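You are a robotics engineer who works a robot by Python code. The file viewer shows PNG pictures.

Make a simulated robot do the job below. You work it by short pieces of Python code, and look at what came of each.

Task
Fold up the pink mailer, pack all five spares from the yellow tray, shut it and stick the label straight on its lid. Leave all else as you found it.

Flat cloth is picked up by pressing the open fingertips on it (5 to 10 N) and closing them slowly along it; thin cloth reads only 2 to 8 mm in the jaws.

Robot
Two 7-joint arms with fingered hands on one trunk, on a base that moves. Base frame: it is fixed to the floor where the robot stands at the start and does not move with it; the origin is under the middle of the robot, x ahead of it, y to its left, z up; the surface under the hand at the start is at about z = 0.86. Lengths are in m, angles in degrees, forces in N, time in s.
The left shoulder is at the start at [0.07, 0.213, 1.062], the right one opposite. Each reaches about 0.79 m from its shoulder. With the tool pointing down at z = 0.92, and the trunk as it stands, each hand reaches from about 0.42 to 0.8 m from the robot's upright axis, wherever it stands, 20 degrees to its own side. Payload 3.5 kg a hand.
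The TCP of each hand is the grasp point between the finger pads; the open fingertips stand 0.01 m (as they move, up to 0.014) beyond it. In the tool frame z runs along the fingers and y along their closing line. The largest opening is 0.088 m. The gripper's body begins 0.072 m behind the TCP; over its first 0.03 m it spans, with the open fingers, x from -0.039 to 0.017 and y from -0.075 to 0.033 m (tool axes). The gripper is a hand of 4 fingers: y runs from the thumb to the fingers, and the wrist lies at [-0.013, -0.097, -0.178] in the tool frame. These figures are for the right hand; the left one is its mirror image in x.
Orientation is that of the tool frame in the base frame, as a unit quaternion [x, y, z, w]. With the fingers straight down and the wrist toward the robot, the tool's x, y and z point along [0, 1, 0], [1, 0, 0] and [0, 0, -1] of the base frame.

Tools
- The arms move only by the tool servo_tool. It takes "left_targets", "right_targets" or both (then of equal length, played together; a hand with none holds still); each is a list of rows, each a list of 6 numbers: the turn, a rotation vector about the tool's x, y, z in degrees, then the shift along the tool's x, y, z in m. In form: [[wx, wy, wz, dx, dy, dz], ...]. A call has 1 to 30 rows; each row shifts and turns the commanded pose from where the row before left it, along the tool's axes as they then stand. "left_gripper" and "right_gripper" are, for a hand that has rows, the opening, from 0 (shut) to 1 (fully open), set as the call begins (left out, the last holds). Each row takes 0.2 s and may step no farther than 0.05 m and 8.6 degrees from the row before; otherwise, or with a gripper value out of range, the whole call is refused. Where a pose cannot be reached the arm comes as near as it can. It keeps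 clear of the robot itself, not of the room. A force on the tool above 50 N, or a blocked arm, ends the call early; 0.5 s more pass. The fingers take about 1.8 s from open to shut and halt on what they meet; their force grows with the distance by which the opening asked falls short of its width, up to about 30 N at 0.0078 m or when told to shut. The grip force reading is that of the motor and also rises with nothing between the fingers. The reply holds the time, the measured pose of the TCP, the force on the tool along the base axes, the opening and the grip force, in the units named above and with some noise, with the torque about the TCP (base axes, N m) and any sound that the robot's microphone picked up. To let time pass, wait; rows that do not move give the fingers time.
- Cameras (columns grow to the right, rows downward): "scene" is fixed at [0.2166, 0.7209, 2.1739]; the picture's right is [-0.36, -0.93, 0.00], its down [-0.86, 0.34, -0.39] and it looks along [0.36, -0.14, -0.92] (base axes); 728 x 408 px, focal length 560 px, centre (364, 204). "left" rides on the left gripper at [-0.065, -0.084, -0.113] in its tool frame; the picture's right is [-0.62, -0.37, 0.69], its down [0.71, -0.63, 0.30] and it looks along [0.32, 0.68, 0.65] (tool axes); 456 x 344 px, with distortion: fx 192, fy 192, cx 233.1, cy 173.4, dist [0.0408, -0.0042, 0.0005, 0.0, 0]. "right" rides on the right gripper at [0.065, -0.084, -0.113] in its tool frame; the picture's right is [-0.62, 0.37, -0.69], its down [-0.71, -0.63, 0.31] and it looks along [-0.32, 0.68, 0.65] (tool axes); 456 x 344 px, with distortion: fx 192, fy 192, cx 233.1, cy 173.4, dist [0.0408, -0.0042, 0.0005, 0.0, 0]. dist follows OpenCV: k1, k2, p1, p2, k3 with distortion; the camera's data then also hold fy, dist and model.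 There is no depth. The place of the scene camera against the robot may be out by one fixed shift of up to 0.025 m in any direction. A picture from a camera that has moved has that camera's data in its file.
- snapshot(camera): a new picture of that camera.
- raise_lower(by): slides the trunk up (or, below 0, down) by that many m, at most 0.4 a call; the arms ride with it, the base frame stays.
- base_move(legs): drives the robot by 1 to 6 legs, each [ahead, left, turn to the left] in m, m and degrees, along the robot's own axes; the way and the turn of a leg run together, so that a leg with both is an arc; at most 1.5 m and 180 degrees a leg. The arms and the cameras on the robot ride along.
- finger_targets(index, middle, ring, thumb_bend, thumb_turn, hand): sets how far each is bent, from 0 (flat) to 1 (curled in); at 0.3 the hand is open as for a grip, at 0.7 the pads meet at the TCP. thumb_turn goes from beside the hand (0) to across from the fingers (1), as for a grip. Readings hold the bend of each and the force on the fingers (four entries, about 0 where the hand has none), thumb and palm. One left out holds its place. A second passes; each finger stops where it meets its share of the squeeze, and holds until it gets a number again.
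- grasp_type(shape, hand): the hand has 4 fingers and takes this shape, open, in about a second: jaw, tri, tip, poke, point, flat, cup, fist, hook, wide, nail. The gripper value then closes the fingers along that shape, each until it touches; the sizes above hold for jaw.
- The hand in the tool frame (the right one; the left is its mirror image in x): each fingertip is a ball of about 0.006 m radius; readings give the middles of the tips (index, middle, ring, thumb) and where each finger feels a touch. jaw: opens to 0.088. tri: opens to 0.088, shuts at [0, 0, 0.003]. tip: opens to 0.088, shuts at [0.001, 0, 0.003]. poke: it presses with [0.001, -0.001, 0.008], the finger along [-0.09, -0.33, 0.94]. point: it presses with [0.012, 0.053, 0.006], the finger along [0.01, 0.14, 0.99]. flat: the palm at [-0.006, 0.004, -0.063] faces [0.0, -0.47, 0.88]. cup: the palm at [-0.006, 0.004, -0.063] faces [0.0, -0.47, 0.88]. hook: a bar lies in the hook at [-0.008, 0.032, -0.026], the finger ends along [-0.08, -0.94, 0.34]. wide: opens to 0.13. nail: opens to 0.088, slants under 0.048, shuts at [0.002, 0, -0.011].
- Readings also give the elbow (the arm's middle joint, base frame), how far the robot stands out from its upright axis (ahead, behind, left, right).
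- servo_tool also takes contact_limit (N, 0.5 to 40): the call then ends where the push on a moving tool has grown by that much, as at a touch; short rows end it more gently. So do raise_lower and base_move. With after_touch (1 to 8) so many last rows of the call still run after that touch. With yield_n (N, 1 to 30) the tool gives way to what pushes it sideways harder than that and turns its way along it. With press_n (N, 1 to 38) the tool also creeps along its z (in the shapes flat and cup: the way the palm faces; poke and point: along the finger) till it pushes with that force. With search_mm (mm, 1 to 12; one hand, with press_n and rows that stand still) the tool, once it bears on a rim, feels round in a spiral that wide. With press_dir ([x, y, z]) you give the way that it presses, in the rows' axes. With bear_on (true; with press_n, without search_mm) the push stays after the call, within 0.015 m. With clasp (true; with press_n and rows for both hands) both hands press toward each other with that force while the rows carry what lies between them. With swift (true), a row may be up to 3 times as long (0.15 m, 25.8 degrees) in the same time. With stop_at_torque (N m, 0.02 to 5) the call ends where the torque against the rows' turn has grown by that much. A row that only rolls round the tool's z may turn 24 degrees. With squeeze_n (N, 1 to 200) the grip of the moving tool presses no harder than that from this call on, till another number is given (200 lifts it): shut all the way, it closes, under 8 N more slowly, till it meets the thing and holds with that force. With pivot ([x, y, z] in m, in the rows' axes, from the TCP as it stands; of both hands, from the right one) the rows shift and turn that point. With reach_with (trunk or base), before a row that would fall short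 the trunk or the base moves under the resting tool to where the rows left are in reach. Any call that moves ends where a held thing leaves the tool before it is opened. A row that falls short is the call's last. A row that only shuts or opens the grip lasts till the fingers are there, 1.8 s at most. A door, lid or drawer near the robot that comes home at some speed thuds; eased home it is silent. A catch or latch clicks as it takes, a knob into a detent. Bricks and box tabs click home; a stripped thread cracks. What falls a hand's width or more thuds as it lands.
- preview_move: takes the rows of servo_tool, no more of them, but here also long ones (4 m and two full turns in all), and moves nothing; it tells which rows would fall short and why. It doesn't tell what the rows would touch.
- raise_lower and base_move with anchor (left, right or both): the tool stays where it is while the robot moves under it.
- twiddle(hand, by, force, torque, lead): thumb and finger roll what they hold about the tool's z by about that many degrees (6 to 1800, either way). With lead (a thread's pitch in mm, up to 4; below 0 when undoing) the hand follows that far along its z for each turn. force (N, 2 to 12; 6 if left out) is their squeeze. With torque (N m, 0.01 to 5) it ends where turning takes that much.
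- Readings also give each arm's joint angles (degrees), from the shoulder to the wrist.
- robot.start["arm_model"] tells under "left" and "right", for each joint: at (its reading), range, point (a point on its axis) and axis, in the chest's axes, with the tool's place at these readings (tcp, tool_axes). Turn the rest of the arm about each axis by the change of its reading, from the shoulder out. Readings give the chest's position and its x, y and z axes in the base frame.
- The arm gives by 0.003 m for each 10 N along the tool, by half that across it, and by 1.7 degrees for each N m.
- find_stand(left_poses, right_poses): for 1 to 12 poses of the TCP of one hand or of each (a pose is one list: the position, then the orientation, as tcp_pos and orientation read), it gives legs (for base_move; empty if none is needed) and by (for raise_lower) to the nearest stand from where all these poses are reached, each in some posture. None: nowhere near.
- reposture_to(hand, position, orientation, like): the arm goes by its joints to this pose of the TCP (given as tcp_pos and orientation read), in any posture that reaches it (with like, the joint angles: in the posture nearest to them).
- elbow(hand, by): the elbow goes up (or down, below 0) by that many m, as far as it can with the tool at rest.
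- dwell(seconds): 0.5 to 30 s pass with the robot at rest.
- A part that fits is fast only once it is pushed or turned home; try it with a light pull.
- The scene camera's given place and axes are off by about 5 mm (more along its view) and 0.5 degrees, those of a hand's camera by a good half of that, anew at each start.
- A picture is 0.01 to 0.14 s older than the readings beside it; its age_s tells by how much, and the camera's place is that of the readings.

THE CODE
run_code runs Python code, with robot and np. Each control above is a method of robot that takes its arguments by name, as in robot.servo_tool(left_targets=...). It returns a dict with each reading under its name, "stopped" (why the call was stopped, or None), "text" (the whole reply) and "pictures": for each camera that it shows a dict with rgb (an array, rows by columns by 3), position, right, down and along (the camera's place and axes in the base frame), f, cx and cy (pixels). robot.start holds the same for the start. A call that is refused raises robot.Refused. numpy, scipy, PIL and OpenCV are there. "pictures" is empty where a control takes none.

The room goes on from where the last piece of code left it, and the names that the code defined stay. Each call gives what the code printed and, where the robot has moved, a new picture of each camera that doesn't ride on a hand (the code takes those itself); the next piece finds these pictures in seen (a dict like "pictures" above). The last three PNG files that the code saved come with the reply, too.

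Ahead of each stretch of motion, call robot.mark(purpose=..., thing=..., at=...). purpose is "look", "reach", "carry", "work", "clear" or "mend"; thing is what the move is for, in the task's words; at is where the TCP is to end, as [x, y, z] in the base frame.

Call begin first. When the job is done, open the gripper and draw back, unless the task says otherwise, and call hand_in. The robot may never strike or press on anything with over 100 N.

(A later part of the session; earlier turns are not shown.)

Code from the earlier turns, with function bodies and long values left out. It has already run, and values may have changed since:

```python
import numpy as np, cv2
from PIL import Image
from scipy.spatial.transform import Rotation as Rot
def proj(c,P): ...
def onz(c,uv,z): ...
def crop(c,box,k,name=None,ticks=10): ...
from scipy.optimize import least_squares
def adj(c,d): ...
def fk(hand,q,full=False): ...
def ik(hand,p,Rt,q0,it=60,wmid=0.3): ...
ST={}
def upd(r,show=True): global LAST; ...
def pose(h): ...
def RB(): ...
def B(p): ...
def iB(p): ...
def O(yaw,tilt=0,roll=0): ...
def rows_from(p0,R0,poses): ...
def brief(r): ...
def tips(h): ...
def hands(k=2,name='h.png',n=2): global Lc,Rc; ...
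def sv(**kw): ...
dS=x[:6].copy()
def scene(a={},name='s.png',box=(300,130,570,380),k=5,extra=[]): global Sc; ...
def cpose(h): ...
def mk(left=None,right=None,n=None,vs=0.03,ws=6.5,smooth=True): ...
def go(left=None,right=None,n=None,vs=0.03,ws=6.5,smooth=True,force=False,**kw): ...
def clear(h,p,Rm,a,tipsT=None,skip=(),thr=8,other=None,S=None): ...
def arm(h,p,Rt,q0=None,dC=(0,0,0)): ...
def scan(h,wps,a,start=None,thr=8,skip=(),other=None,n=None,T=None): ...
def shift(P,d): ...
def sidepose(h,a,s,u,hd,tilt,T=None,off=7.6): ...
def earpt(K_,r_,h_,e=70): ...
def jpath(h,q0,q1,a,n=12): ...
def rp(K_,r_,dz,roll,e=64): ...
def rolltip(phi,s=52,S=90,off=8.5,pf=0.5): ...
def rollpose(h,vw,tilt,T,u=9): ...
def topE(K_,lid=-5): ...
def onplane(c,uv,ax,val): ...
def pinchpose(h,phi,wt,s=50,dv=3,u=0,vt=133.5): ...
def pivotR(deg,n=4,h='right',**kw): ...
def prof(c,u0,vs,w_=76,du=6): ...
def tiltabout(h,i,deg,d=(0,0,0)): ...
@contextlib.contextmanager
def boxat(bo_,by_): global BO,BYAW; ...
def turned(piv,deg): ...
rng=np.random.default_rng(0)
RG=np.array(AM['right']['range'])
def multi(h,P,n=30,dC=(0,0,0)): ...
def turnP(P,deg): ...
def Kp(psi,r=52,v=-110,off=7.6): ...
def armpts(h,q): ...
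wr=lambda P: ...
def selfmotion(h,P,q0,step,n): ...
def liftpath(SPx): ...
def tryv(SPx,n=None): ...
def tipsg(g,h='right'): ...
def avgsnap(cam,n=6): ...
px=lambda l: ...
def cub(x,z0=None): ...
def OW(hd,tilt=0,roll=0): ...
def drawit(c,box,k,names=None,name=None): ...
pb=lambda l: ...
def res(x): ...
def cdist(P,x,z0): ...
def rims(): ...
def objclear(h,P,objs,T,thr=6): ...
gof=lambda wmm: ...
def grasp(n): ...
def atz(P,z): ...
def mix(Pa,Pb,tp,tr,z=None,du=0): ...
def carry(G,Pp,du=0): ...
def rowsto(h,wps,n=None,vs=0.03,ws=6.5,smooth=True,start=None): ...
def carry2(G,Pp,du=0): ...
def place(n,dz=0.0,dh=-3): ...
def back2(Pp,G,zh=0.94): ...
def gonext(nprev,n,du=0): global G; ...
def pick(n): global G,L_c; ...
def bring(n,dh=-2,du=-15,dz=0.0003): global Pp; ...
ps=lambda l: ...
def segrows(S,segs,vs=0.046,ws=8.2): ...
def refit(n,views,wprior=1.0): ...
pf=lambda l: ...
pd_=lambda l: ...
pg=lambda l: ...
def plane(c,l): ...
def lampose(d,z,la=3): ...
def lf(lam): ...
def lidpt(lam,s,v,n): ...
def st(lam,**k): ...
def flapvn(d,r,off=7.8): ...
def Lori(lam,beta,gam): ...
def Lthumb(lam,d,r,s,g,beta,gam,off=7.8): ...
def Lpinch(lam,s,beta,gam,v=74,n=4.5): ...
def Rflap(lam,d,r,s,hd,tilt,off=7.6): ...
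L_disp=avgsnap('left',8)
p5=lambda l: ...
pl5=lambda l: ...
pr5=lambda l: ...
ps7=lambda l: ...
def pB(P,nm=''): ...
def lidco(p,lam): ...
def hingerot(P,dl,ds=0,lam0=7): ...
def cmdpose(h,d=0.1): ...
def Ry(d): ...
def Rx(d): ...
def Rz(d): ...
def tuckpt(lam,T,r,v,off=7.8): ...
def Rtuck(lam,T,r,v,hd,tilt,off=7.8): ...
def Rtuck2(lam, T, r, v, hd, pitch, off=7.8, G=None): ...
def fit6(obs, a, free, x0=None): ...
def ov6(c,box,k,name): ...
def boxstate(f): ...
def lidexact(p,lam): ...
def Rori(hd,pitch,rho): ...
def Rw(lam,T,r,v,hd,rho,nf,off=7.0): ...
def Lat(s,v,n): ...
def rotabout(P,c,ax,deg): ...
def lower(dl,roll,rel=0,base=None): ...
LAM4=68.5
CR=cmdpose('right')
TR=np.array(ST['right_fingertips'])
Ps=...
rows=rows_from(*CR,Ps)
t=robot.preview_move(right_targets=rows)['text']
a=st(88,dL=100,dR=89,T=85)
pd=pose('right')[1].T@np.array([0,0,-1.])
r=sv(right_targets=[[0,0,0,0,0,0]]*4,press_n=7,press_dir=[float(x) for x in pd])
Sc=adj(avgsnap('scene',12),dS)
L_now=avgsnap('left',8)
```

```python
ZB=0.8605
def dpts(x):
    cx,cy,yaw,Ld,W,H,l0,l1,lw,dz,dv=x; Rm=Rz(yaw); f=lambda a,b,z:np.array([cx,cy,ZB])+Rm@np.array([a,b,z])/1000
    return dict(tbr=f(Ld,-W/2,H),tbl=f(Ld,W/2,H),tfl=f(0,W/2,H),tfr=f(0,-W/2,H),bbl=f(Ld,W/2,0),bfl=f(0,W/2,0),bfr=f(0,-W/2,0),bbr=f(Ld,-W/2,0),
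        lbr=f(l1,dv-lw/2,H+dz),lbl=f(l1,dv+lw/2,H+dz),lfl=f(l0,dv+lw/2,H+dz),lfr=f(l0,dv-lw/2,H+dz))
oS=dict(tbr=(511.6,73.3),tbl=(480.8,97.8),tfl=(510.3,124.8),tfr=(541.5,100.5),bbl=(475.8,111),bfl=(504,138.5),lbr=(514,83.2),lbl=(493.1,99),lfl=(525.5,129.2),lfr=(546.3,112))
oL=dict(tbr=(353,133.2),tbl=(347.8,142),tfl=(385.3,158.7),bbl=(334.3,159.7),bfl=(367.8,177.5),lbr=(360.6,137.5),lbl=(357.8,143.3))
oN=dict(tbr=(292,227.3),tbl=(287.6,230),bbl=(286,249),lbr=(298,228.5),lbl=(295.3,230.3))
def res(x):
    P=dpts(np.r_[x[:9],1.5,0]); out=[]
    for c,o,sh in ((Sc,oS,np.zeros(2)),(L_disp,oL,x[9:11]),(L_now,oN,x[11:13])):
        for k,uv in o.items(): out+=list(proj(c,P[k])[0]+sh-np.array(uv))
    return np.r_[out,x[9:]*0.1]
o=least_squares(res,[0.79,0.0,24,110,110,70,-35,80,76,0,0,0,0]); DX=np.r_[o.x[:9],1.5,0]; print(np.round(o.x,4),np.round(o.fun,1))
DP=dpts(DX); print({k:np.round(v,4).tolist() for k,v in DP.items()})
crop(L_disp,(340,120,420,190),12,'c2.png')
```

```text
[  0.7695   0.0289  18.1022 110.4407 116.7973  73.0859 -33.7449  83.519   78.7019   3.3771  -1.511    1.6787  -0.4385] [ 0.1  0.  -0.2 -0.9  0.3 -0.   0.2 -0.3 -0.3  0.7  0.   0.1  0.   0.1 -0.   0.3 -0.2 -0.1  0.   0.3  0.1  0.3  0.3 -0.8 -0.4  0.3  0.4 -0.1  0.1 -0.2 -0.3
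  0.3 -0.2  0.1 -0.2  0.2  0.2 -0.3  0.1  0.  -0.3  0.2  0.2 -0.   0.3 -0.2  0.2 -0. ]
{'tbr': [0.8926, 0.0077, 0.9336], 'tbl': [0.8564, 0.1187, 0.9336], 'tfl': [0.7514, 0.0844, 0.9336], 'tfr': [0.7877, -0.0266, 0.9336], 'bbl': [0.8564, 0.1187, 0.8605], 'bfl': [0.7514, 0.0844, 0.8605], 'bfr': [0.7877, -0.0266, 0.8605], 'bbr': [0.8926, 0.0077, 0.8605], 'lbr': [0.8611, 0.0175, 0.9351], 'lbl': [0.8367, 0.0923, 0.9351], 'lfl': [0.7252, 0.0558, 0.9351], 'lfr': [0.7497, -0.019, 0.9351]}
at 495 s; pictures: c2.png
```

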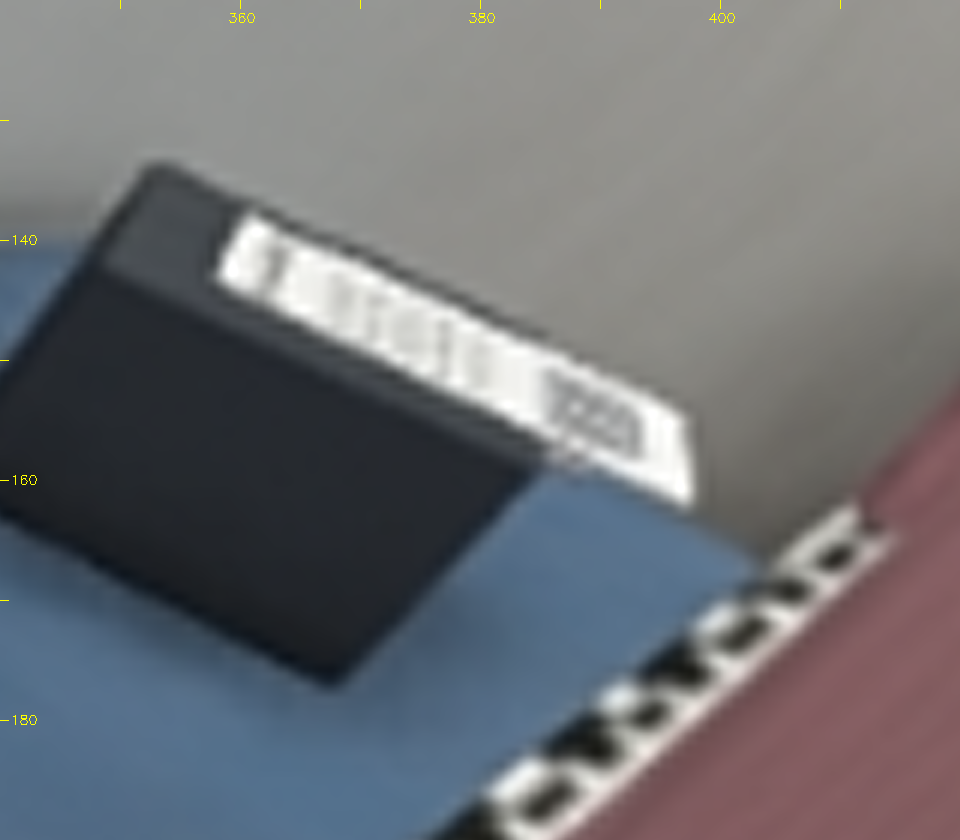

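```python
DYAW=DX[2]; DAX=Rz(DYAW)[:,0]; DLAT=Rz(DYAW)[:,1]
def DPt(a_,b_,z): return np.array([DX[0],DX[1],0])+DAX*a_/1000+DLAT*b_/1000+[0,0,z]
def pq(P): return [float(x) for x in np.r_[P[0],Rot.from_matrix(P[1]).as_quat()]]
TH=30
GP=(DPt(-23,0,0.936),OW(DYAW,90-TH))
pre=(DPt(-90,0,0.975),OW(DYAW,90-TH)); peel=(DPt(-110,0,1.03),OW(DYAW,50))
print(robot.find_stand(right_poses=[pq(GP),pq(pre),pq(peel)])['text'])
LAY=(B([-28,-19,125]),O(0,60)); LAY2=(B([-20,-19,165]),O(0,40)); LAY3=(B([-110,-19,150]),O(0,60))
LPR=(B([50,-19,80]),O(-60,10))
print(robot.find_stand(right_poses=[pq(LAY),pq(LAY2),pq(LAY3)],left_poses=[pq(LPR)])['text'])
C0=np.array(ST['chest position']); bx=np.array(ST['robot x, y, heading']); fw=Rz(bx[2])[:,0]; lt=Rz(bx[2])[:,1]
def dCof(ahead,left,up): return (fw*ahead+lt*left+[0,0,up])@RB()*1000
for d,up in ((0.36,0),(0.36,-0.1),(0.45,0),(0.45,-0.1),(0.55,0),(0.55,-0.1)):
    out=[]
    for P in (pre,GP,peel):
        s_=multi('right',P,8,dC=dCof(0,-d,up)); out.append((np.round(s_[0][0]).tolist(),round(s_[0][1]),np.round(s_[0][2][3:6,2]).tolist()) if s_ else None)
    print(d,up,out)
```

```text
legs: [[0.0, -0.3, 0.0], [0.0, 0.0, 15.0]]
by: -0.2
legs: [[-0.075, 0.0, 0.0], [0.0, 0.0, -15.0]]
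by: -0.1
0.36 0 [([62.0, 45.0, 74.0, 73.0, -48.0, 3.0, -99.0], 36, [254.0, 108.0, 117.0]), ([77.0, 4.0, -21.0, 38.0, -41.0, 61.0, -12.0], 27, [280.0, 135.0, 78.0]), ([74.0, 58.0, 75.0, 94.0, -26.0, 11.0, -99.0], 50, [315.0, 209.0, 207.0])]
0.36 -0.1 [([64.0, 56.0, 91.0, 91.0, -29.0, 7.0, -106.0], 53, [187.0, 106.0, 117.0]), ([74.0, 38.0, 68.0, 65.0, -41.0, 7.0, -89.0], 43, [192.0, 69.0, 78.0]), ([126.0, 42.0, 15.0, 100.0, -40.0, 23.0, -69.0], 44, [377.0, 220.0, 207.0])]
0.45 0 [([68.0, 34.0, 61.0, 74.0, -54.0, 18.0, -100.0], 30, [262.0, 105.0, 117.0]), ([52.0, 17.0, 95.0, 42.0, -37.0, -7.0, -107.0], 40, [194.0, 72.0, 78.0]), ([108.0, 19.0, 9.0, 93.0, -56.0, 44.0, -67.0], 28, [430.0, 230.0, 207.0])]
0.45 -0.1 [([109.0, -4.0, -18.0, 86.0, -71.0, 66.0, -46.0], 13, [340.0, 159.0, 117.0]), ([90.0, 19.0, 32.0, 63.0, -49.0, 33.0, -68.0], 35, [243.0, 85.0, 78.0]), ([95.0, 51.0, 69.0, 105.0, -15.0, 29.0, -90.0], 39, [277.0, 210.0, 207.0])]
0.55 0 [([73.0, 18.0, 50.0, 69.0, -56.0, 33.0, -96.0], 28, [269.0, 106.0, 117.0]), ([54.0, -1.0, 89.0, 25.0, -40.0, -3.0, -104.0], 22, [196.0, 70.0, 78.0]), ([89.0, 27.0, 52.0, 92.0, -36.0, 41.0, -90.0], 48, [348.0, 210.0, 207.0])]
0.55 -0.1 [([69.0, 30.0, 84.0, 89.0, -37.0, 29.0, -115.0], 47, [168.0, 95.0, 117.0]), ([74.0, 14.0, 68.0, 59.0, -38.0, 24.0, -94.0], 37, [179.0, 68.0, 78.0]), ([129.0, 0.0, 13.0, 101.0, -25.0, 52.0, -32.0], 23, [435.0, 258.0, 207.0])]
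at 495 s; pictures: scene
```

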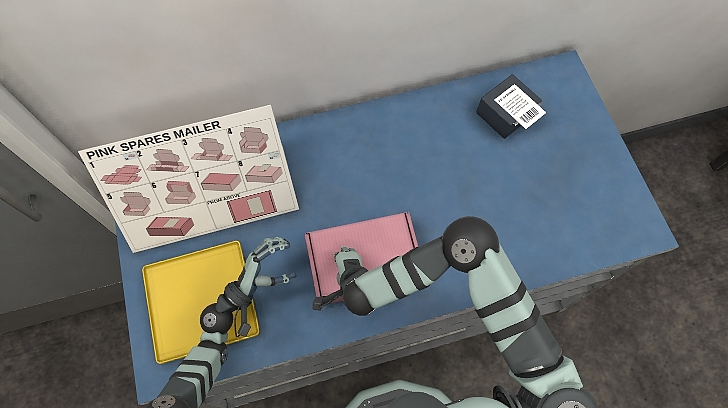

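```python
def armat(h,P,stand,q0):
    x,y,hd,z=stand; C=np.array([x,y,z]); Ax=Rz(hd)
    q,e,er,mg=ik(h,(P[0]-C)@Ax,Ax.T@P[1],q0); T,Rc_,pts,axs=fk(h,q,True); return q,e,er,mg,C+pts@Ax.T
def best(h,P,stand,n=6):
    out=[]
    for i in range(n):
        q,e,er,mg,Pt=armat(h,P,stand,rng.uniform(RG[:,0],RG[:,1])*0.7)
        if e<0.001 and er<0.5: out.append((mg,q,Pt))
    return max(out,key=lambda o:o[0]) if out else None
import time; t0=time.time()
LAY=(B([-28,-19,130]),O(0,57)); LAY3=(B([-110,-19,150]),O(0,57)); LPR=(B([50,-19,80]),O(-70,10)); LPR2=(B([-45,-19,80]),O(-70,10))
for ah,le,hd,z in [(-0.1,0,-5.4,1.16),(-0.1,0.1,-5.4,1.16),(-0.15,0.05,-5.4,1.16),(-0.15,0.1,-10.8,1.16),(-0.15,0.18,-10.8,1.16),(-0.1,0.1,-10.8,1.23),(-0.15,-0.05,10,1.16),(-0.15,0,-20,1.16),(-0.12,0.1,-25,1.16)]:
    xy=bx[:2]+fw[:2]*ah+lt[:2]*le; stand=(xy[0],xy[1],hd,z); s_=''
    for h,P in (('right',LAY),('right',LAY3),('left',LPR),('left',LPR2)):
        b=best(h,P,stand); s_+=' | '+('None' if b is None else '%d %s'%(b[0],np.round(b[1]).astype(int).tolist()))
    print(ah,le,hd,z,s_)
print(time.time()-t0)
```

```text
-0.1 0 -5.4 1.16  | 12 [19, -2, 129, 107, -63, 24, 160] | 14 [5, -8, 124, 124, -66, 16, 140] | 22 [92, 0, 74, 29, 40, -43, -112] | 39 [89, 24, 90, 80, 44, -14, -104]
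-0.1 0.1 -5.4 1.16  | 17 [112, 20, 35, 121, 10, 98, -30] | 1 [113, 21, 35, 138, 2, 113, -38] | None | 22 [109, 0, 46, 72, 1, -21, -66]
-0.15 0.05 -5.4 1.16  | 4 [51, 21, 96, 98, -79, 48, -168] | 8 [103, 22, 52, 124, 10, 106, -45] | None | 30 [96, 7, 71, 57, 29, -28, -96]
-0.15 0.1 -10.8 1.16  | 29 [108, 7, 44, 101, 53, 84, 9] | 15 [114, 15, 37, 124, -2, 99, -41] | None | 31 [89, 8, 90, 54, 45, -17, -107]
-0.15 0.18 -10.8 1.16  | 33 [114, 11, 9, 105, -45, 80, -57] | 16 [127, 2, 6, 127, -20, 95, -26] | None | 13 [96, -10, 62, 38, 22, -31, -83]
-0.1 0.1 -10.8 1.23  | 17 [101, 7, 32, 107, 15, 97, -18] | 3 [6, 16, 124, 123, -61, 20, 168] | 12 [84, -10, 44, 19, 1, -45, -74] | None
-0.15 -0.05 10 1.16  | 9 [87, 29, 73, 107, 37, 105, -35] | None | None | 13 [98, -10, 45, 38, -4, -51, -75]
-0.15 0 -20 1.16  | 19 [77, -4, 61, 78, -61, 71, -122] | 15 [90, -1, 74, 103, 44, 99, -31] | 43 [101, 21, 43, 46, 1, -45, -78] | 48 [96, 42, 77, 83, 35, -18, -99]
-0.12 0.1 -25 1.16  | 24 [97, 2, 40, 94, -50, 77, -89] | 20 [113, 0, 41, 118, -9, 95, -46] | 45 [97, 23, 68, 54, 28, -28, -93] | 45 [120, 22, 30, 91, -6, -12, -64]
7.212367534637451
at 495 s; pictures: none, as the robot has not moved
```

```python
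LPR=(B([52,-19,80]),O(-60,15)); LPR2=(B([-45,-19,80]),O(-60,10)); LPR3=(B([52,-48,80]),O(-60,15))
LAY0=(B([-30,-19,175]),O(0,55))
for ah,le,hd,z in [(-0.12,0.1,-25,1.235),(-0.1,0.08,-25,1.235),(-0.1,0.05,-30,1.235),(-0.12,0.12,-35,1.235),(-0.08,0.1,-35,1.235),(-0.08,0.05,-20,1.235),(-0.12,0.05,-25,1.18)]:
    xy=bx[:2]+fw[:2]*ah+lt[:2]*le; stand=(xy[0],xy[1],hd,z); s_=''
    for h,P in (('right',LAY0),('right',LAY),('right',LAY3),('left',LPR),('left',LPR3),('left',LPR2)):
        b=best(h,P,stand,8); s_+=' | '+('None' if b is None else '%d %s'%(b[0],np.round(b[1]).astype(int).tolist()))
    print(ah,le,hd,z,s_)
```

```text
-0.12 0.1 -25 1.235  | 25 [89, 3, 43, 91, -58, 72, -102] | 18 [87, -5, 30, 82, -58, 77, -88] | 15 [97, -2, 48, 108, 38, 100, -10] | 49 [85, 27, 73, 60, 19, -12, -93] | 37 [96, 15, 38, 58, -7, -13, -63] | 53 [98, 33, 57, 91, 15, 5, -77]
-0.1 0.08 -25 1.235  | 13 [103, -10, 48, 96, 47, 83, 2] | 11 [94, -11, 25, 89, -47, 86, -71] | 12 [101, -7, 39, 112, 6, 103, -31] | 56 [82, 34, 80, 71, 23, -6, -96] | 51 [84, 29, 75, 68, 20, -6, -92] | 46 [84, 42, 79, 97, 29, 11, -88]
-0.1 0.05 -30 1.235  | 15 [85, -8, 47, 86, -58, 75, -106] | 9 [82, -14, 36, 77, -59, 77, -96] | 12 [89, -10, 58, 103, 47, 102, -12] | 38 [110, 15, -4, 77, -40, 2, -45] | 64 [90, 42, 65, 79, 13, -5, -88] | 36 [121, 13, -3, 105, -34, 13, -54]
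-0.12 0.12 -35 1.235  | 25 [72, 2, 67, 82, -49, 53, -117] | 18 [74, -4, 51, 72, -54, 55, -104] | 2 [106, -20, 23, 102, -33, 91, -51] | 64 [88, 41, 67, 73, 14, -6, -87] | 58 [91, 35, 61, 70, 11, -6, -82] | 46 [76, 50, 91, 97, 34, 14, -90]
-0.08 0.1 -35 1.235  | 24 [56, 4, 81, 91, -60, 46, -147] | 23 [49, 2, 81, 82, -60, 36, -145] | 11 [96, -11, 50, 109, 42, 100, -6] | 57 [76, 51, 89, 86, 25, 4, -97] | 59 [95, 42, 56, 85, 9, 2, -80] | 35 [62, 55, 108, 109, 41, 22, -92]
-0.08 0.05 -20 1.235  | 21 [99, 1, 50, 106, 15, 93, -34] | 15 [97, -8, 34, 99, -8, 96, -41] | 3 [99, -7, 38, 117, -5, 111, -41] | 53 [89, 31, 65, 75, 13, -8, -89] | 50 [87, 27, 70, 72, 17, -6, -90] | 43 [80, 41, 85, 100, 32, 12, -92]
-0.12 0.05 -25 1.18  | 24 [92, 1, 55, 94, -46, 78, -101] | 15 [100, -7, 44, 92, -11, 83, -53] | 16 [105, -5, 46, 112, -8, 98, -52] | 60 [93, 37, 72, 72, 22, -13, -91] | 56 [90, 33, 78, 69, 27, -10, -93] | 29 [127, 6, -2, 99, -33, 4, -45]
at 495 s; pictures: none, as the robot has not moved
```

```python
def restand(P,s_from,s_to):
    Q=Rz(s_to[2]-s_from[2]); return (np.r_[s_to[:2],0]+Q@(P[0]-np.r_[s_from[:2],0]),Q@P[1])
S_now=bx.copy(); DR=0.42; S_pick=np.r_[bx[:2]-lt[:2]*DR,bx[2]]; S_lay=np.r_[bx[:2]-fw[:2]*0.125+lt[:2]*0.11,-25]
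print(S_pick,S_lay)
LRDY=(B([25,110,200]),O(-60,15)); L1=restand(LRDY,S_lay,S_now); pB(L1,'L1'); print(np.round(L1[0],3))
PRE1=(DPt(-75,0,1.015),OW(DYAW,38)); R1=restand(PRE1,S_pick,S_now); pB(R1,'R1'); print(np.round(R1[0],3))
# card corners for clearance
print('card bottom right',np.round(onz(Sc,[(299,209.5)],0.862),3))
PLn=cpose('left'); PRn=cpose('right')
WL=[shift(PLn,(-5,15,45)),L1]; WR=[shift(pose('right'),(0,-8,55)),mix(PRn,R1,0.35,0.3,z=1.04),R1]
m=mk(WL,WR,vs=0.04,ws=7.5); print(len(m['left_targets']),robot.preview_move(**m)['text'])
aa=st(91,dL=100,dR=89,T=83)
scan('left',WL,aa,thr=25); scan('right',WR,aa,thr=15,start=pose('right'))
for h,P in (('left',L1),('right',R1)):
    q,e,er,mg,Pt=arm(h,*P); print(h,np.round(q),round(mg),round(e,4),np.round(B(Pt[3:]),3).tolist())
```

```text
[ 0.037   0.2079 -5.4   ] [ -0.0376   0.7473 -25.    ]
L1 tcp [108. 228. 200.] x [0.65 0.76 0.  ] y [ 0.74 -0.63  0.26] z [ 0.2  -0.17 -0.97]
[0.713 0.768 1.063]
R1 tcp [ 196. -106.  152.] x [-0.48  0.88  0.  ] y [0.69 0.38 0.62] z [ 0.54  0.3  -0.79]
[0.738 0.424 1.015]
card bottom right [[0.76  0.669 0.862]]
13 every row is in reach
left fingertips at the last pose, as now bent (base frame): [[0.732, 0.737, 1.069], [0.742, 0.747, 1.07], [0.753, 0.756, 1.073], [0.692, 0.795, 1.052]]
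right fingertips at the last pose, as now bent (base frame): [[0.769, 0.439, 1.036], [0.773, 0.426, 1.037], [0.775, 0.412, 1.039], [0.71, 0.414, 0.988]]
left [120.  43.  39.  85.   6. -20. -75.] 50 0.0 [[0.392, 1.0, 1.329], [0.581, 0.915, 1.246], [0.636, 0.885, 1.21], [0.663, 0.851, 1.176]]
right [111.  22.  16.  86. -31.  29. -52.] 45 0.0 [[0.383, 0.282, 1.306], [0.521, 0.31, 1.133], [0.565, 0.354, 1.095], [0.616, 0.371, 1.081]]
at 495 s; pictures: scene
```

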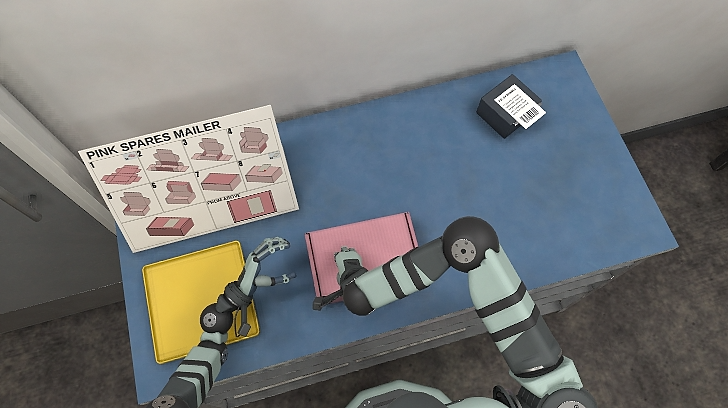

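```python
L1=(L1[0]+[-0.085,-0.005,0.005],L1[1])
WL=[shift(PLn,(-5,15,45)),L1]
robot.mark(purpose='clear',thing='pink mailer',at=[float(x) for x in R1[0]])
r=go(left=WL,right=WR,vs=0.04,ws=7.5,left_gripper=0.08)
a=st(90,dL=100,dR=89,T=83)
Sc=adj(avgsnap('scene',10),dS); Sbox=Sc
crop(Sc,(295,200,435,315),8,'s.png'); hands(2)
```

```text
t 498.0 stopped: None
  left B [ 23.3 206.  204.8] F(box) [-0.9 -0.1  0.8] w 0.0103 g 0.1 ff [0.0, 0.1, 0.0, 0.0, 0.1, 0.0] q [130.  56.  40. 110.  16.  -8. -78.]
  right B [ 196.3 -105.8  153.2] F(box) [-0.   0.1 -0.7] w 0.0667 g 0.2 ff [0.0, 0.0, 0.0, 0.0, 0.0, 0.0] q [108.  29.  27.  87. -26.  26. -61.]
  > left joints allow a turn about the tool's z of: [180.0, -260.0]
  > right joints allow a turn about the tool's z of: [130.0, -210.0]
at 498 s; pictures: scene, s.png, h.png
```

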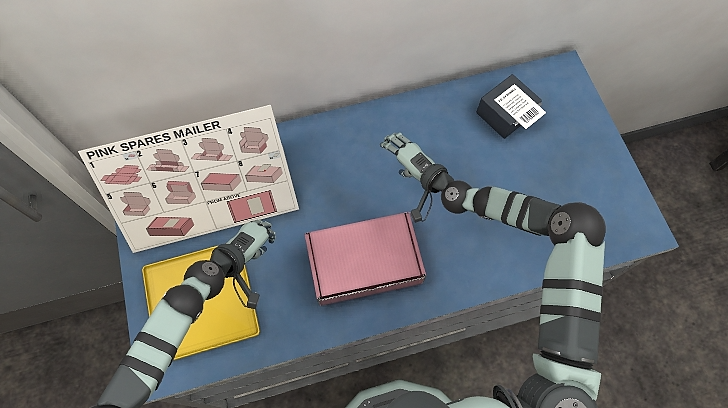

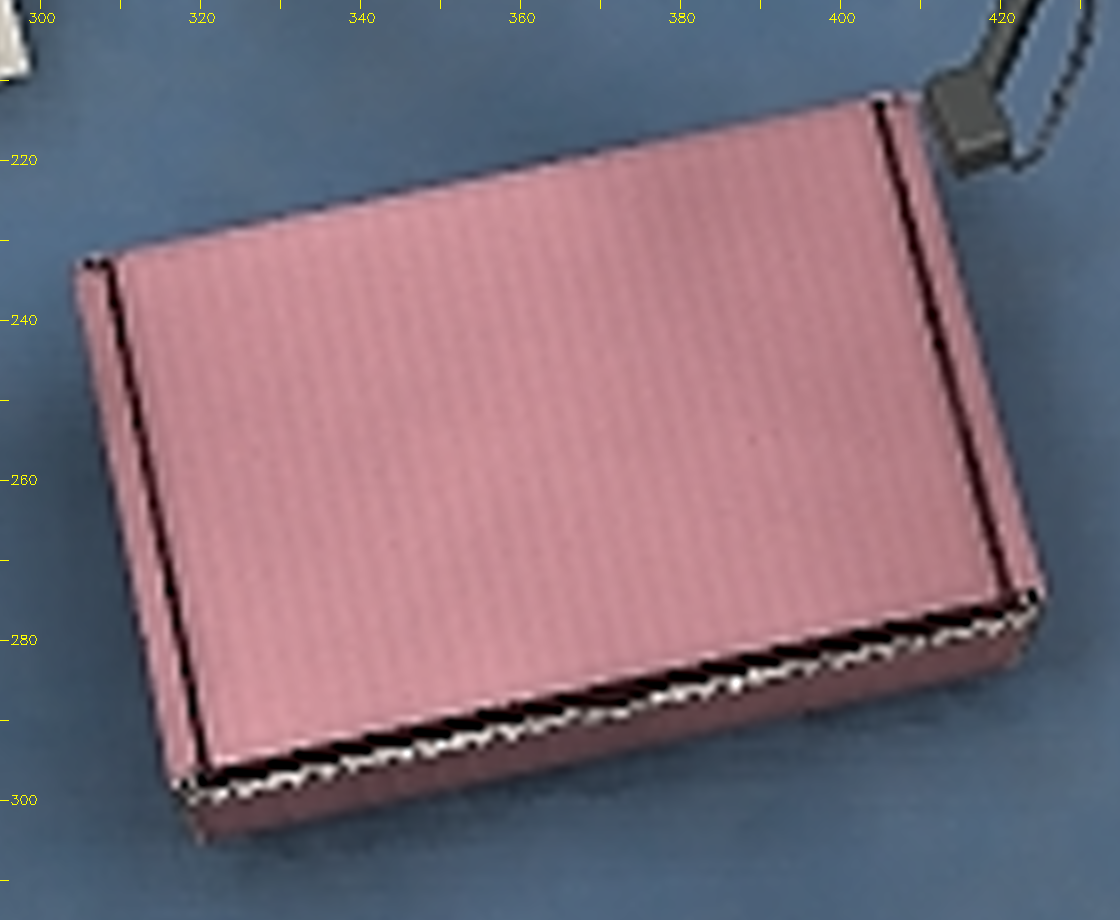

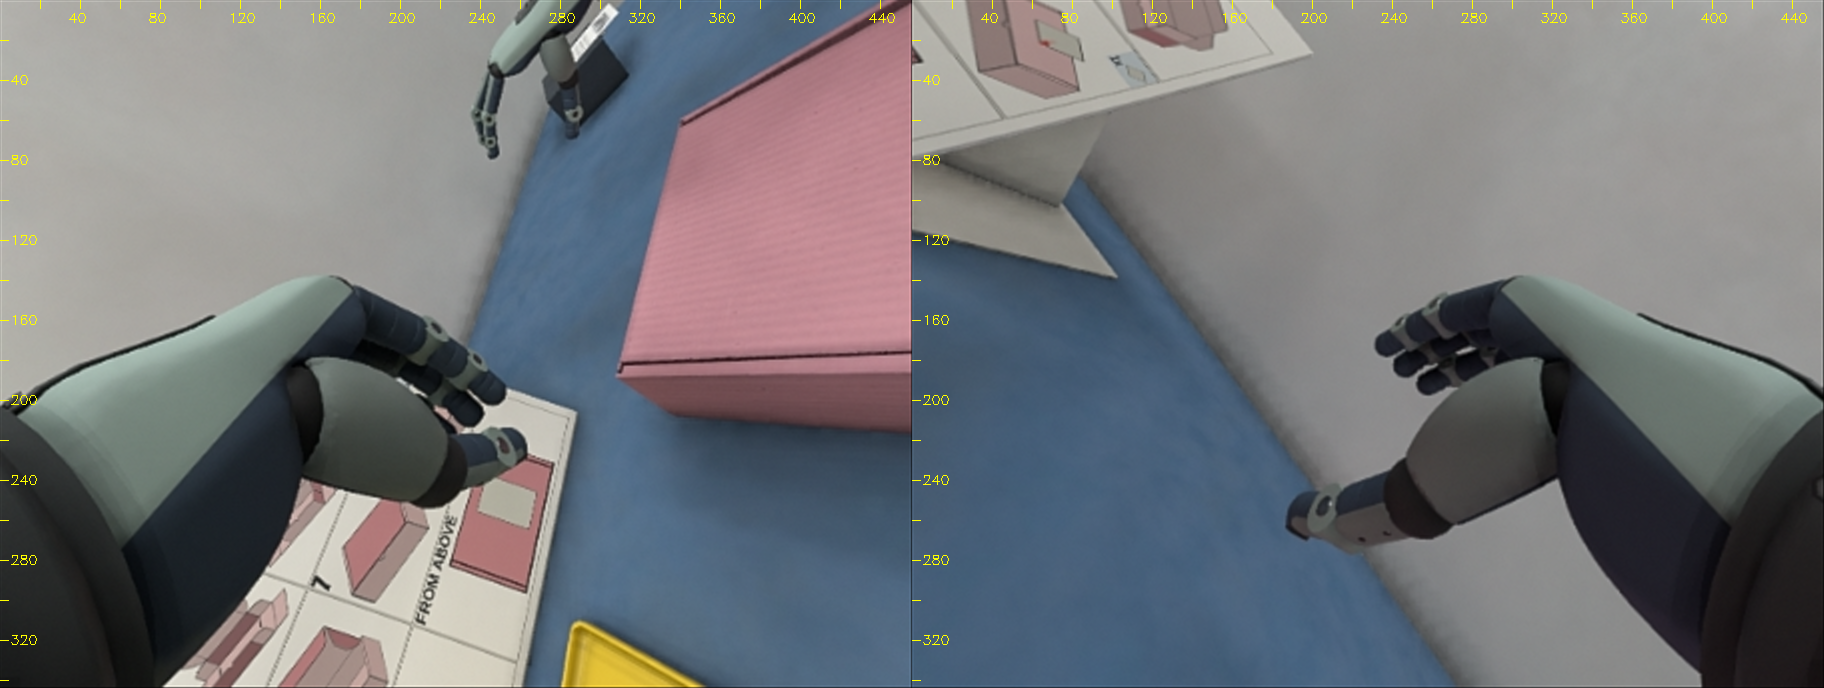

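```python
LIDC=onz(Sbox,[(309.5,232.5),(404.3,213.3),(419.8,274.3),(321.2,296)],0.9375); print(np.round(iB(LIDC),1))
robot.mark(purpose='reach',thing='label',at=[float(x) for x in PRE1[0]])
r=upd(robot.base_move(legs=[[0,-DR,0]]),False); brief(r); print(ST['robot x, y, heading'],ST['right_tcp_pos'])
Rc=avgsnap('right',8); R_a=Rc
im=crop(Rc,(0,100,330,344),4)
for k,p in DP.items():
    uv=(proj(Rc,p)[0]-[0,100])*4
    if abs(uv).max()<3000: cv2.circle(im,tuple(np.round(uv).astype(int)),5,(0,255,0),1); cv2.putText(im,k,tuple(np.round(uv+6).astype(int)),0,0.5,(0,255,0),1)
Image.fromarray(im).save('o.png'); hands(2)
```

```text
[[  77.2  119.8   74.5]
 [  82.7 -112.2   74.5]
 [ -72.  -114.6   74.5]
 [ -79.1  117.    74.5]]
t 501.1 stopped: None
  left B [  63.5 -211.8  205.9] F(box) [-0.5  0.3  0.3] w 0.0103 g 0.1 ff [0.0, 0.1, 0.0, 0.1, 0.1, 0.1] q [130.  56.  40. 110.  16.  -8. -78.]
  right B [ 236.1 -524.8  150.7] F(box) [-0.1  0.1 -0.3] w 0.0667 g 0.0 ff [0.0, 0.1, 0.0, 0.1, 0.1, 0.0] q [108.  29.  27.  87. -26.  26. -61.]
[0.037, 0.211, -5.3] [0.6984, 0.0044, 1.0137]
at 501 s; pictures: scene, o.png, h.png
```

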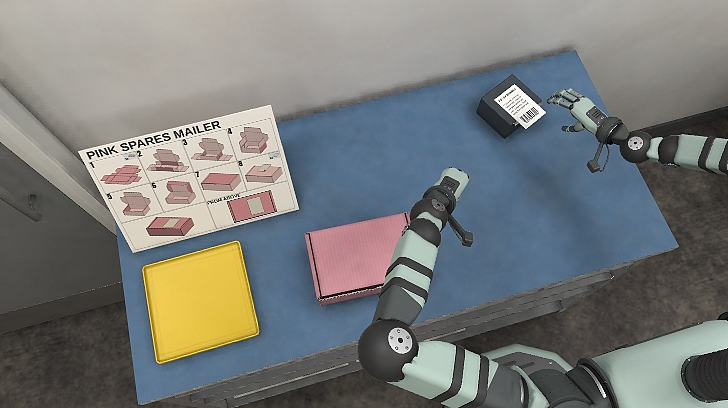

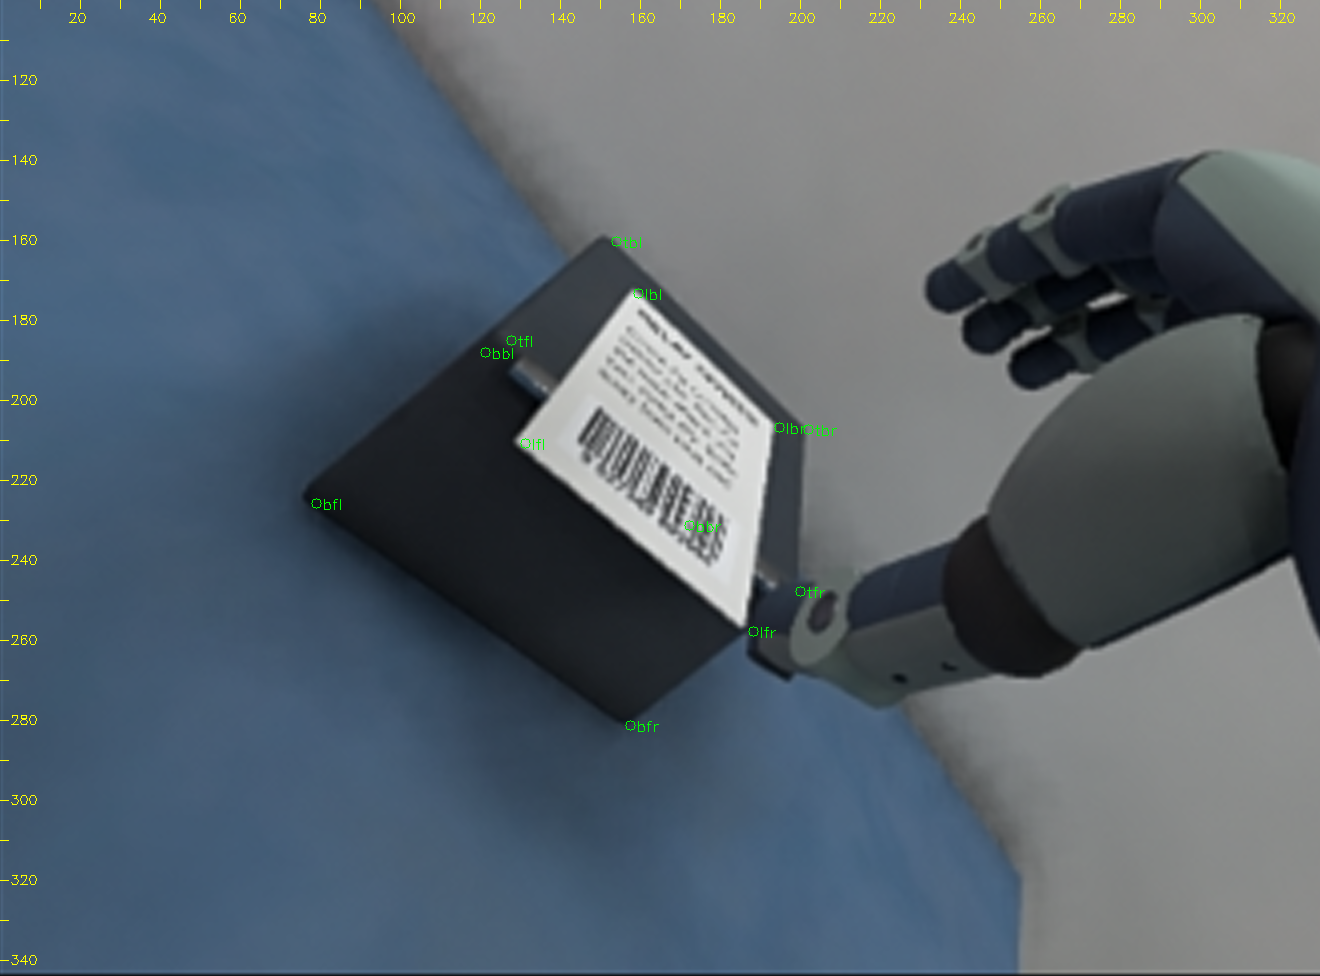

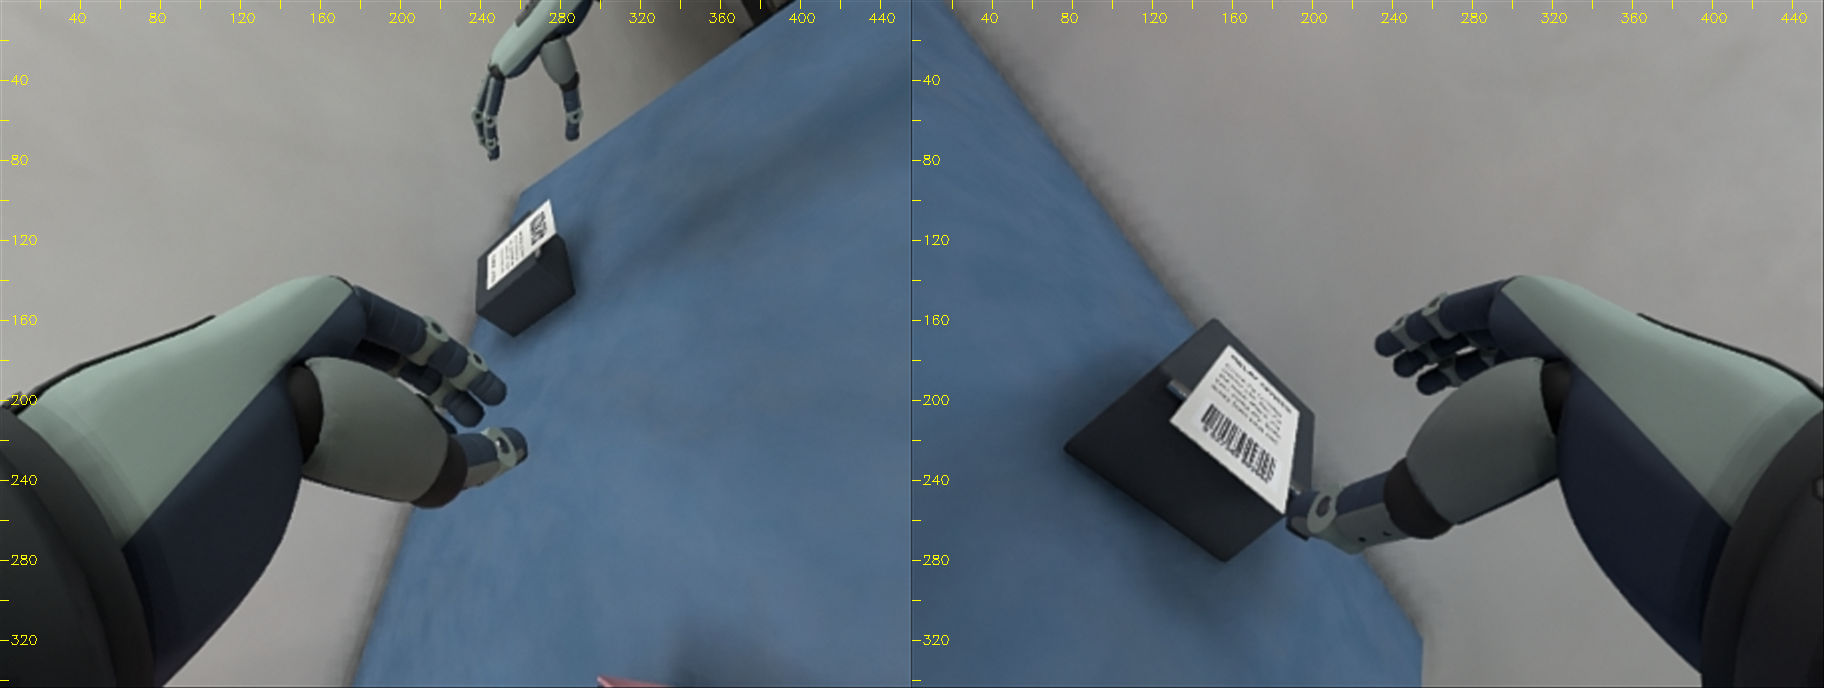

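```python
L_a=avgsnap('left',8); im=crop(L_a,(225,50,305,175),8)
p,Rm=pose('right'); TT=p+np.array(ST['right_fingertips'])@Rm.T
for P_ in list(TT)+list(DP.values()):
    uv=(proj(L_a,P_)[0]-[225,50])*8; cv2.circle(im,tuple(np.round(uv).astype(int)),4,(0,255,0),1)
Image.fromarray(im).save('o.png')
S_a=adj(avgsnap('scene',8),dS); im=crop(S_a,(490,75,600,145),10)
for P_ in list(TT)+list(DP.values()):
    uv=(proj(S_a,P_)[0]-[490,75])*10; cv2.circle(im,tuple(np.round(uv).astype(int)),4,(0,255,0),1)
Image.fromarray(im).save('o2.png')
im=crop(R_a,(170,150,290,290),8)
for P_ in list(TT):
    uv=(proj(R_a,P_)[0]-[170,150])*8; cv2.circle(im,tuple(np.round(uv).astype(int)),4,(0,255,0),1)
Image.fromarray(im).save('o3.png')
```

```text
at 501 s; pictures: o.png, o2.png, o3.png
```

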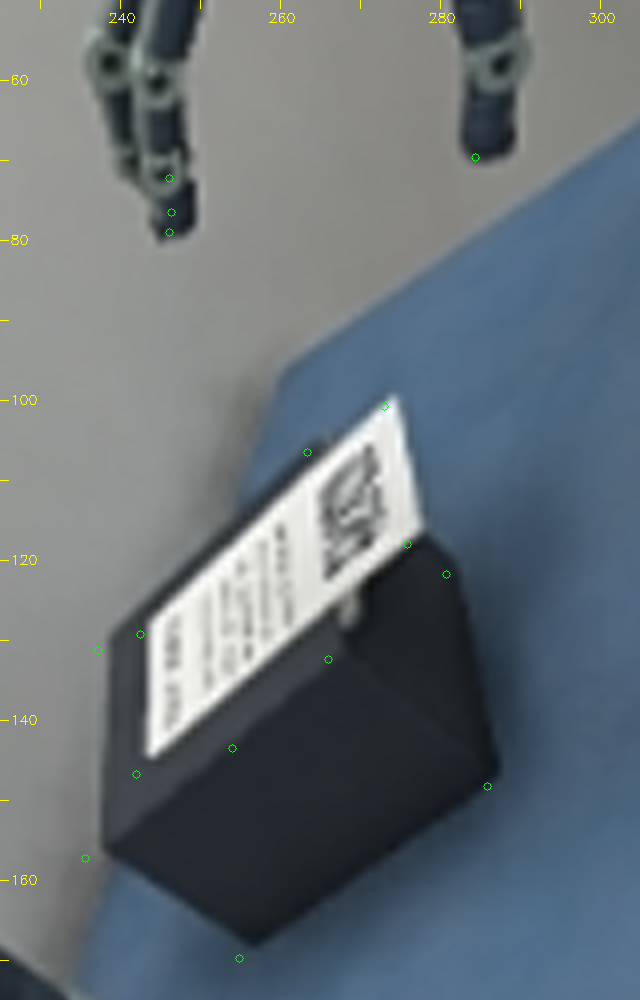

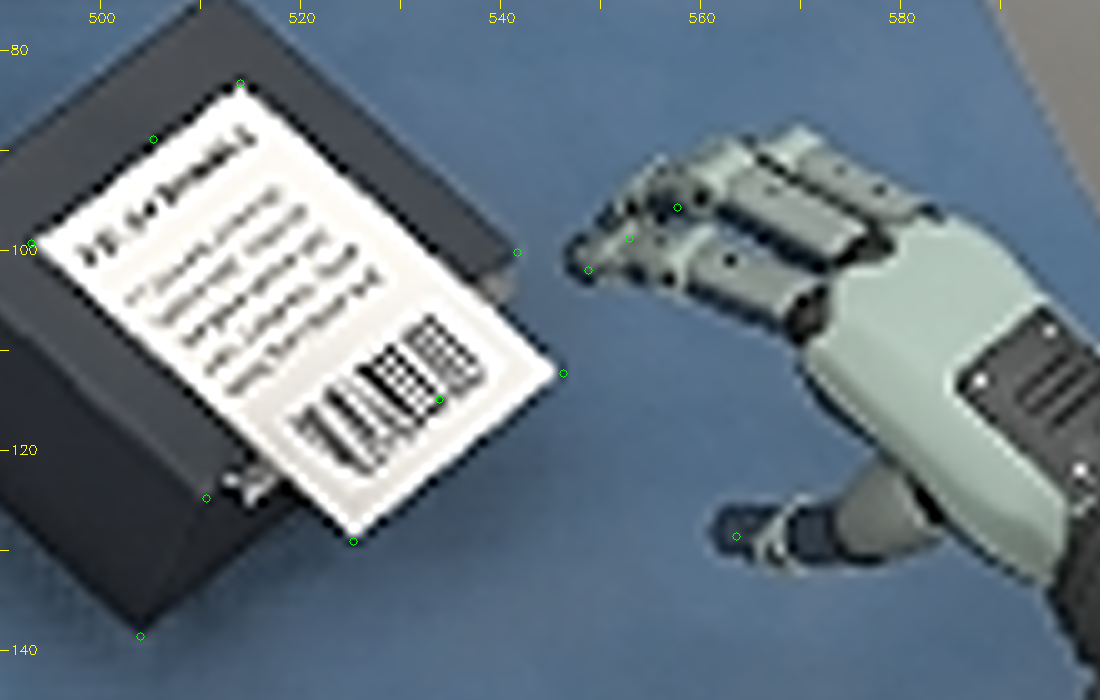

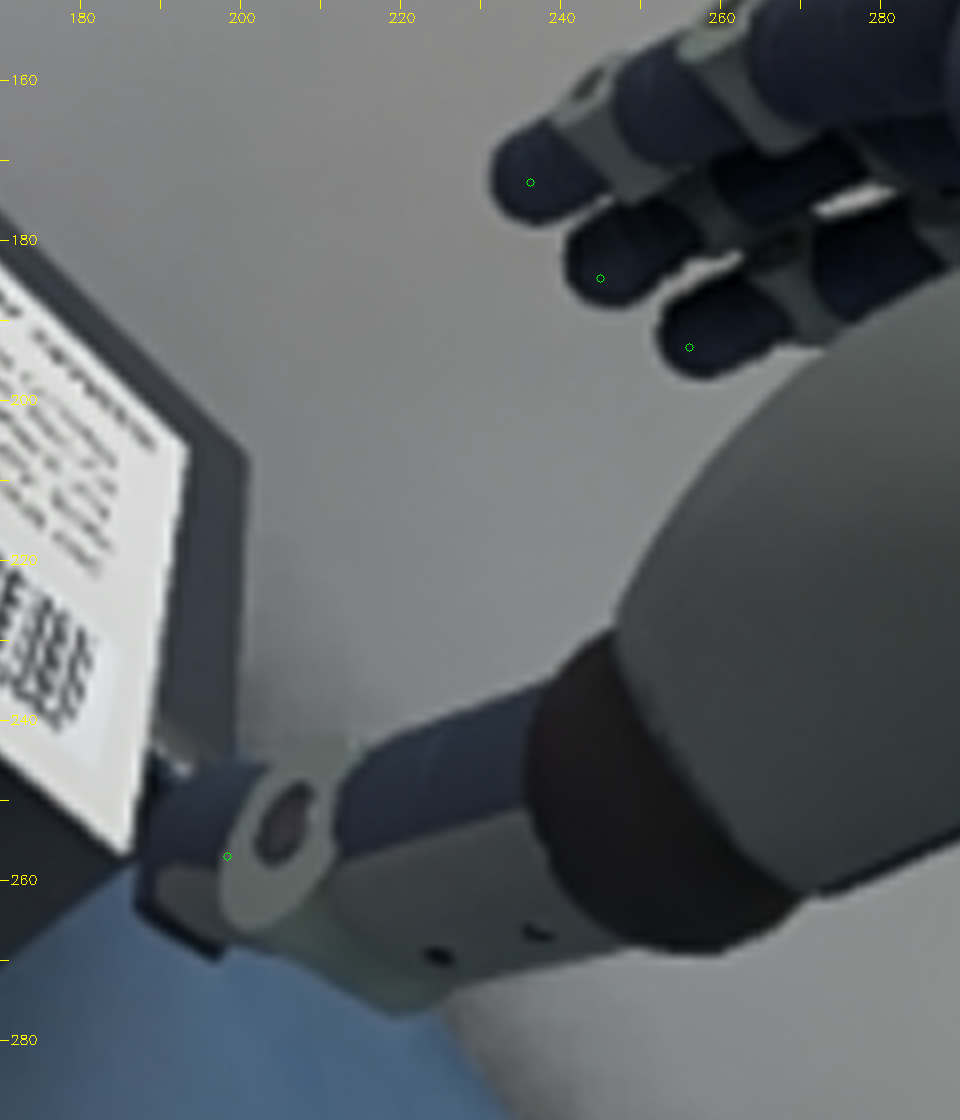

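```python
TH=31
Rg=OW(DYAW,90-TH); GP=(DPt(-20.5,0,0.9352)-Rg@np.array([-0.001,0,0.003]),Rg)
W=[(DPt(-72,0,0.958),OW(DYAW,54)),(GP[0]-DAX*0.033+[0,0,0.002],Rg),GP]
m=mk(None,W,vs=0.02,ws=5); print(len(m['right_targets']),robot.preview_move(**m)['text'])
q,e,er,mg,Pt=arm('right',*GP); print(np.round(q),mg,np.round(B(Pt[3:]),3).tolist())
r=upd(robot.grasp_type(shape='tri',hand='right'),False); print(ST['right_fingertips'],ST['right_bend'],ST['right_width'])
```

```text
8 every row is in reach
right fingertips at the last pose, as now bent (base frame): [[0.768, 0.034, 0.97], [0.773, 0.021, 0.969], [0.774, 0.007, 0.971], [0.729, 0.017, 0.901]]
[ 69.  14.  33.  35. -52.  25. -61.] 31.52871593607548 [[0.342, -0.09, 1.107], [0.504, -0.098, 0.953], [0.559, -0.052, 0.945], [0.611, -0.035, 0.951]]
[[0.0063, 0.0484, 0.0032], [-0.0063, 0.0493, 0.0039], [-0.0208, -0.0058, -0.043], [0.0002, -0.0497, 0.0008]] [0.31, 0.3, 0.92, 0.35, 0.98] 0.0816
at 502 s; pictures: scene
```

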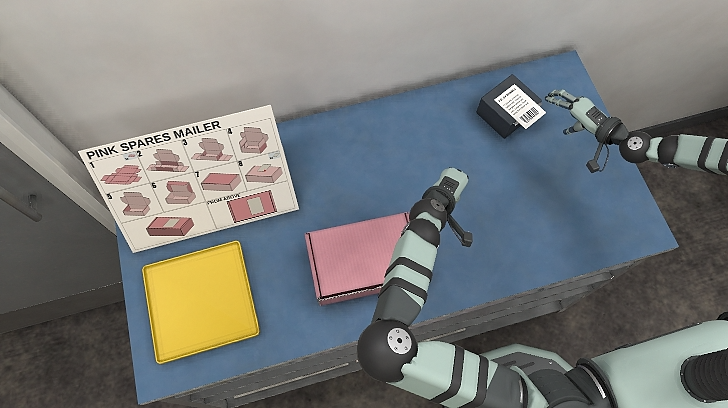

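```python
GP=(DPt(-20.5,0,0.9352)-Rg@np.array([0,0,0.003]),Rg)
W=[(DPt(-72,0,0.958),OW(DYAW,54)),(GP[0]-DAX*0.033+[0,0,0.002],Rg),GP]
robot.mark(purpose='reach',thing='label',at=[float(x) for x in GP[0]])
r=go(right=W,vs=0.017,ws=4.5,right_gripper=0.33)
def Dco(P): 
    d=np.atleast_2d(P)-[DX[0],DX[1],0.9351]; return np.round(np.c_[d@DAX,d@DLAT,d[:,2]]*1000,1)
def wt(h): p,Rm=pose(h); return p+np.array(ST[h+'_fingertips'])@Rm.T
print(Dco(wt('right')))
L_b=avgsnap('left',6); crop(L_b,(235,60,315,150),10,'o.png'); S_b=adj(avgsnap('scene',6),dS); crop(S_b,(485,75,585,155),10,'o2.png'); R_b=avgsnap('right',4); crop(R_b,(90,80,330,320),4,'o3.png')
```

```text
t 505.0 stopped: None
  left B [  64.4 -209.6  206.5] F(box) [ 0.6  0.3 -0.4] w 0.0103 g 0.2 ff [0.1, 0.0, 0.0, 0.1, 0.0, 0.0] q [130.  56.  40. 110.  16.  -8. -78.]
  right B [ 281.7 -498.8   73.6] F(box) [-0.1 -0.  -0.4] w 0.028 g 0.0 ff [0.1, 0.0, 0.0, 0.1, 0.0, 0.1] q [ 71.  14.  31.  37. -53.  27. -60.]
  > right joints allow a turn about the tool's z of: [140.0, -10.0]
[[ -9.3   6.8  15.5]
 [-10.5  -7.9  17.2]
 [-65.4 -21.4  20.1]
 [-32.1  -0.2 -17.1]]
at 505 s; pictures: scene, o.png, o2.png, o3.png
```

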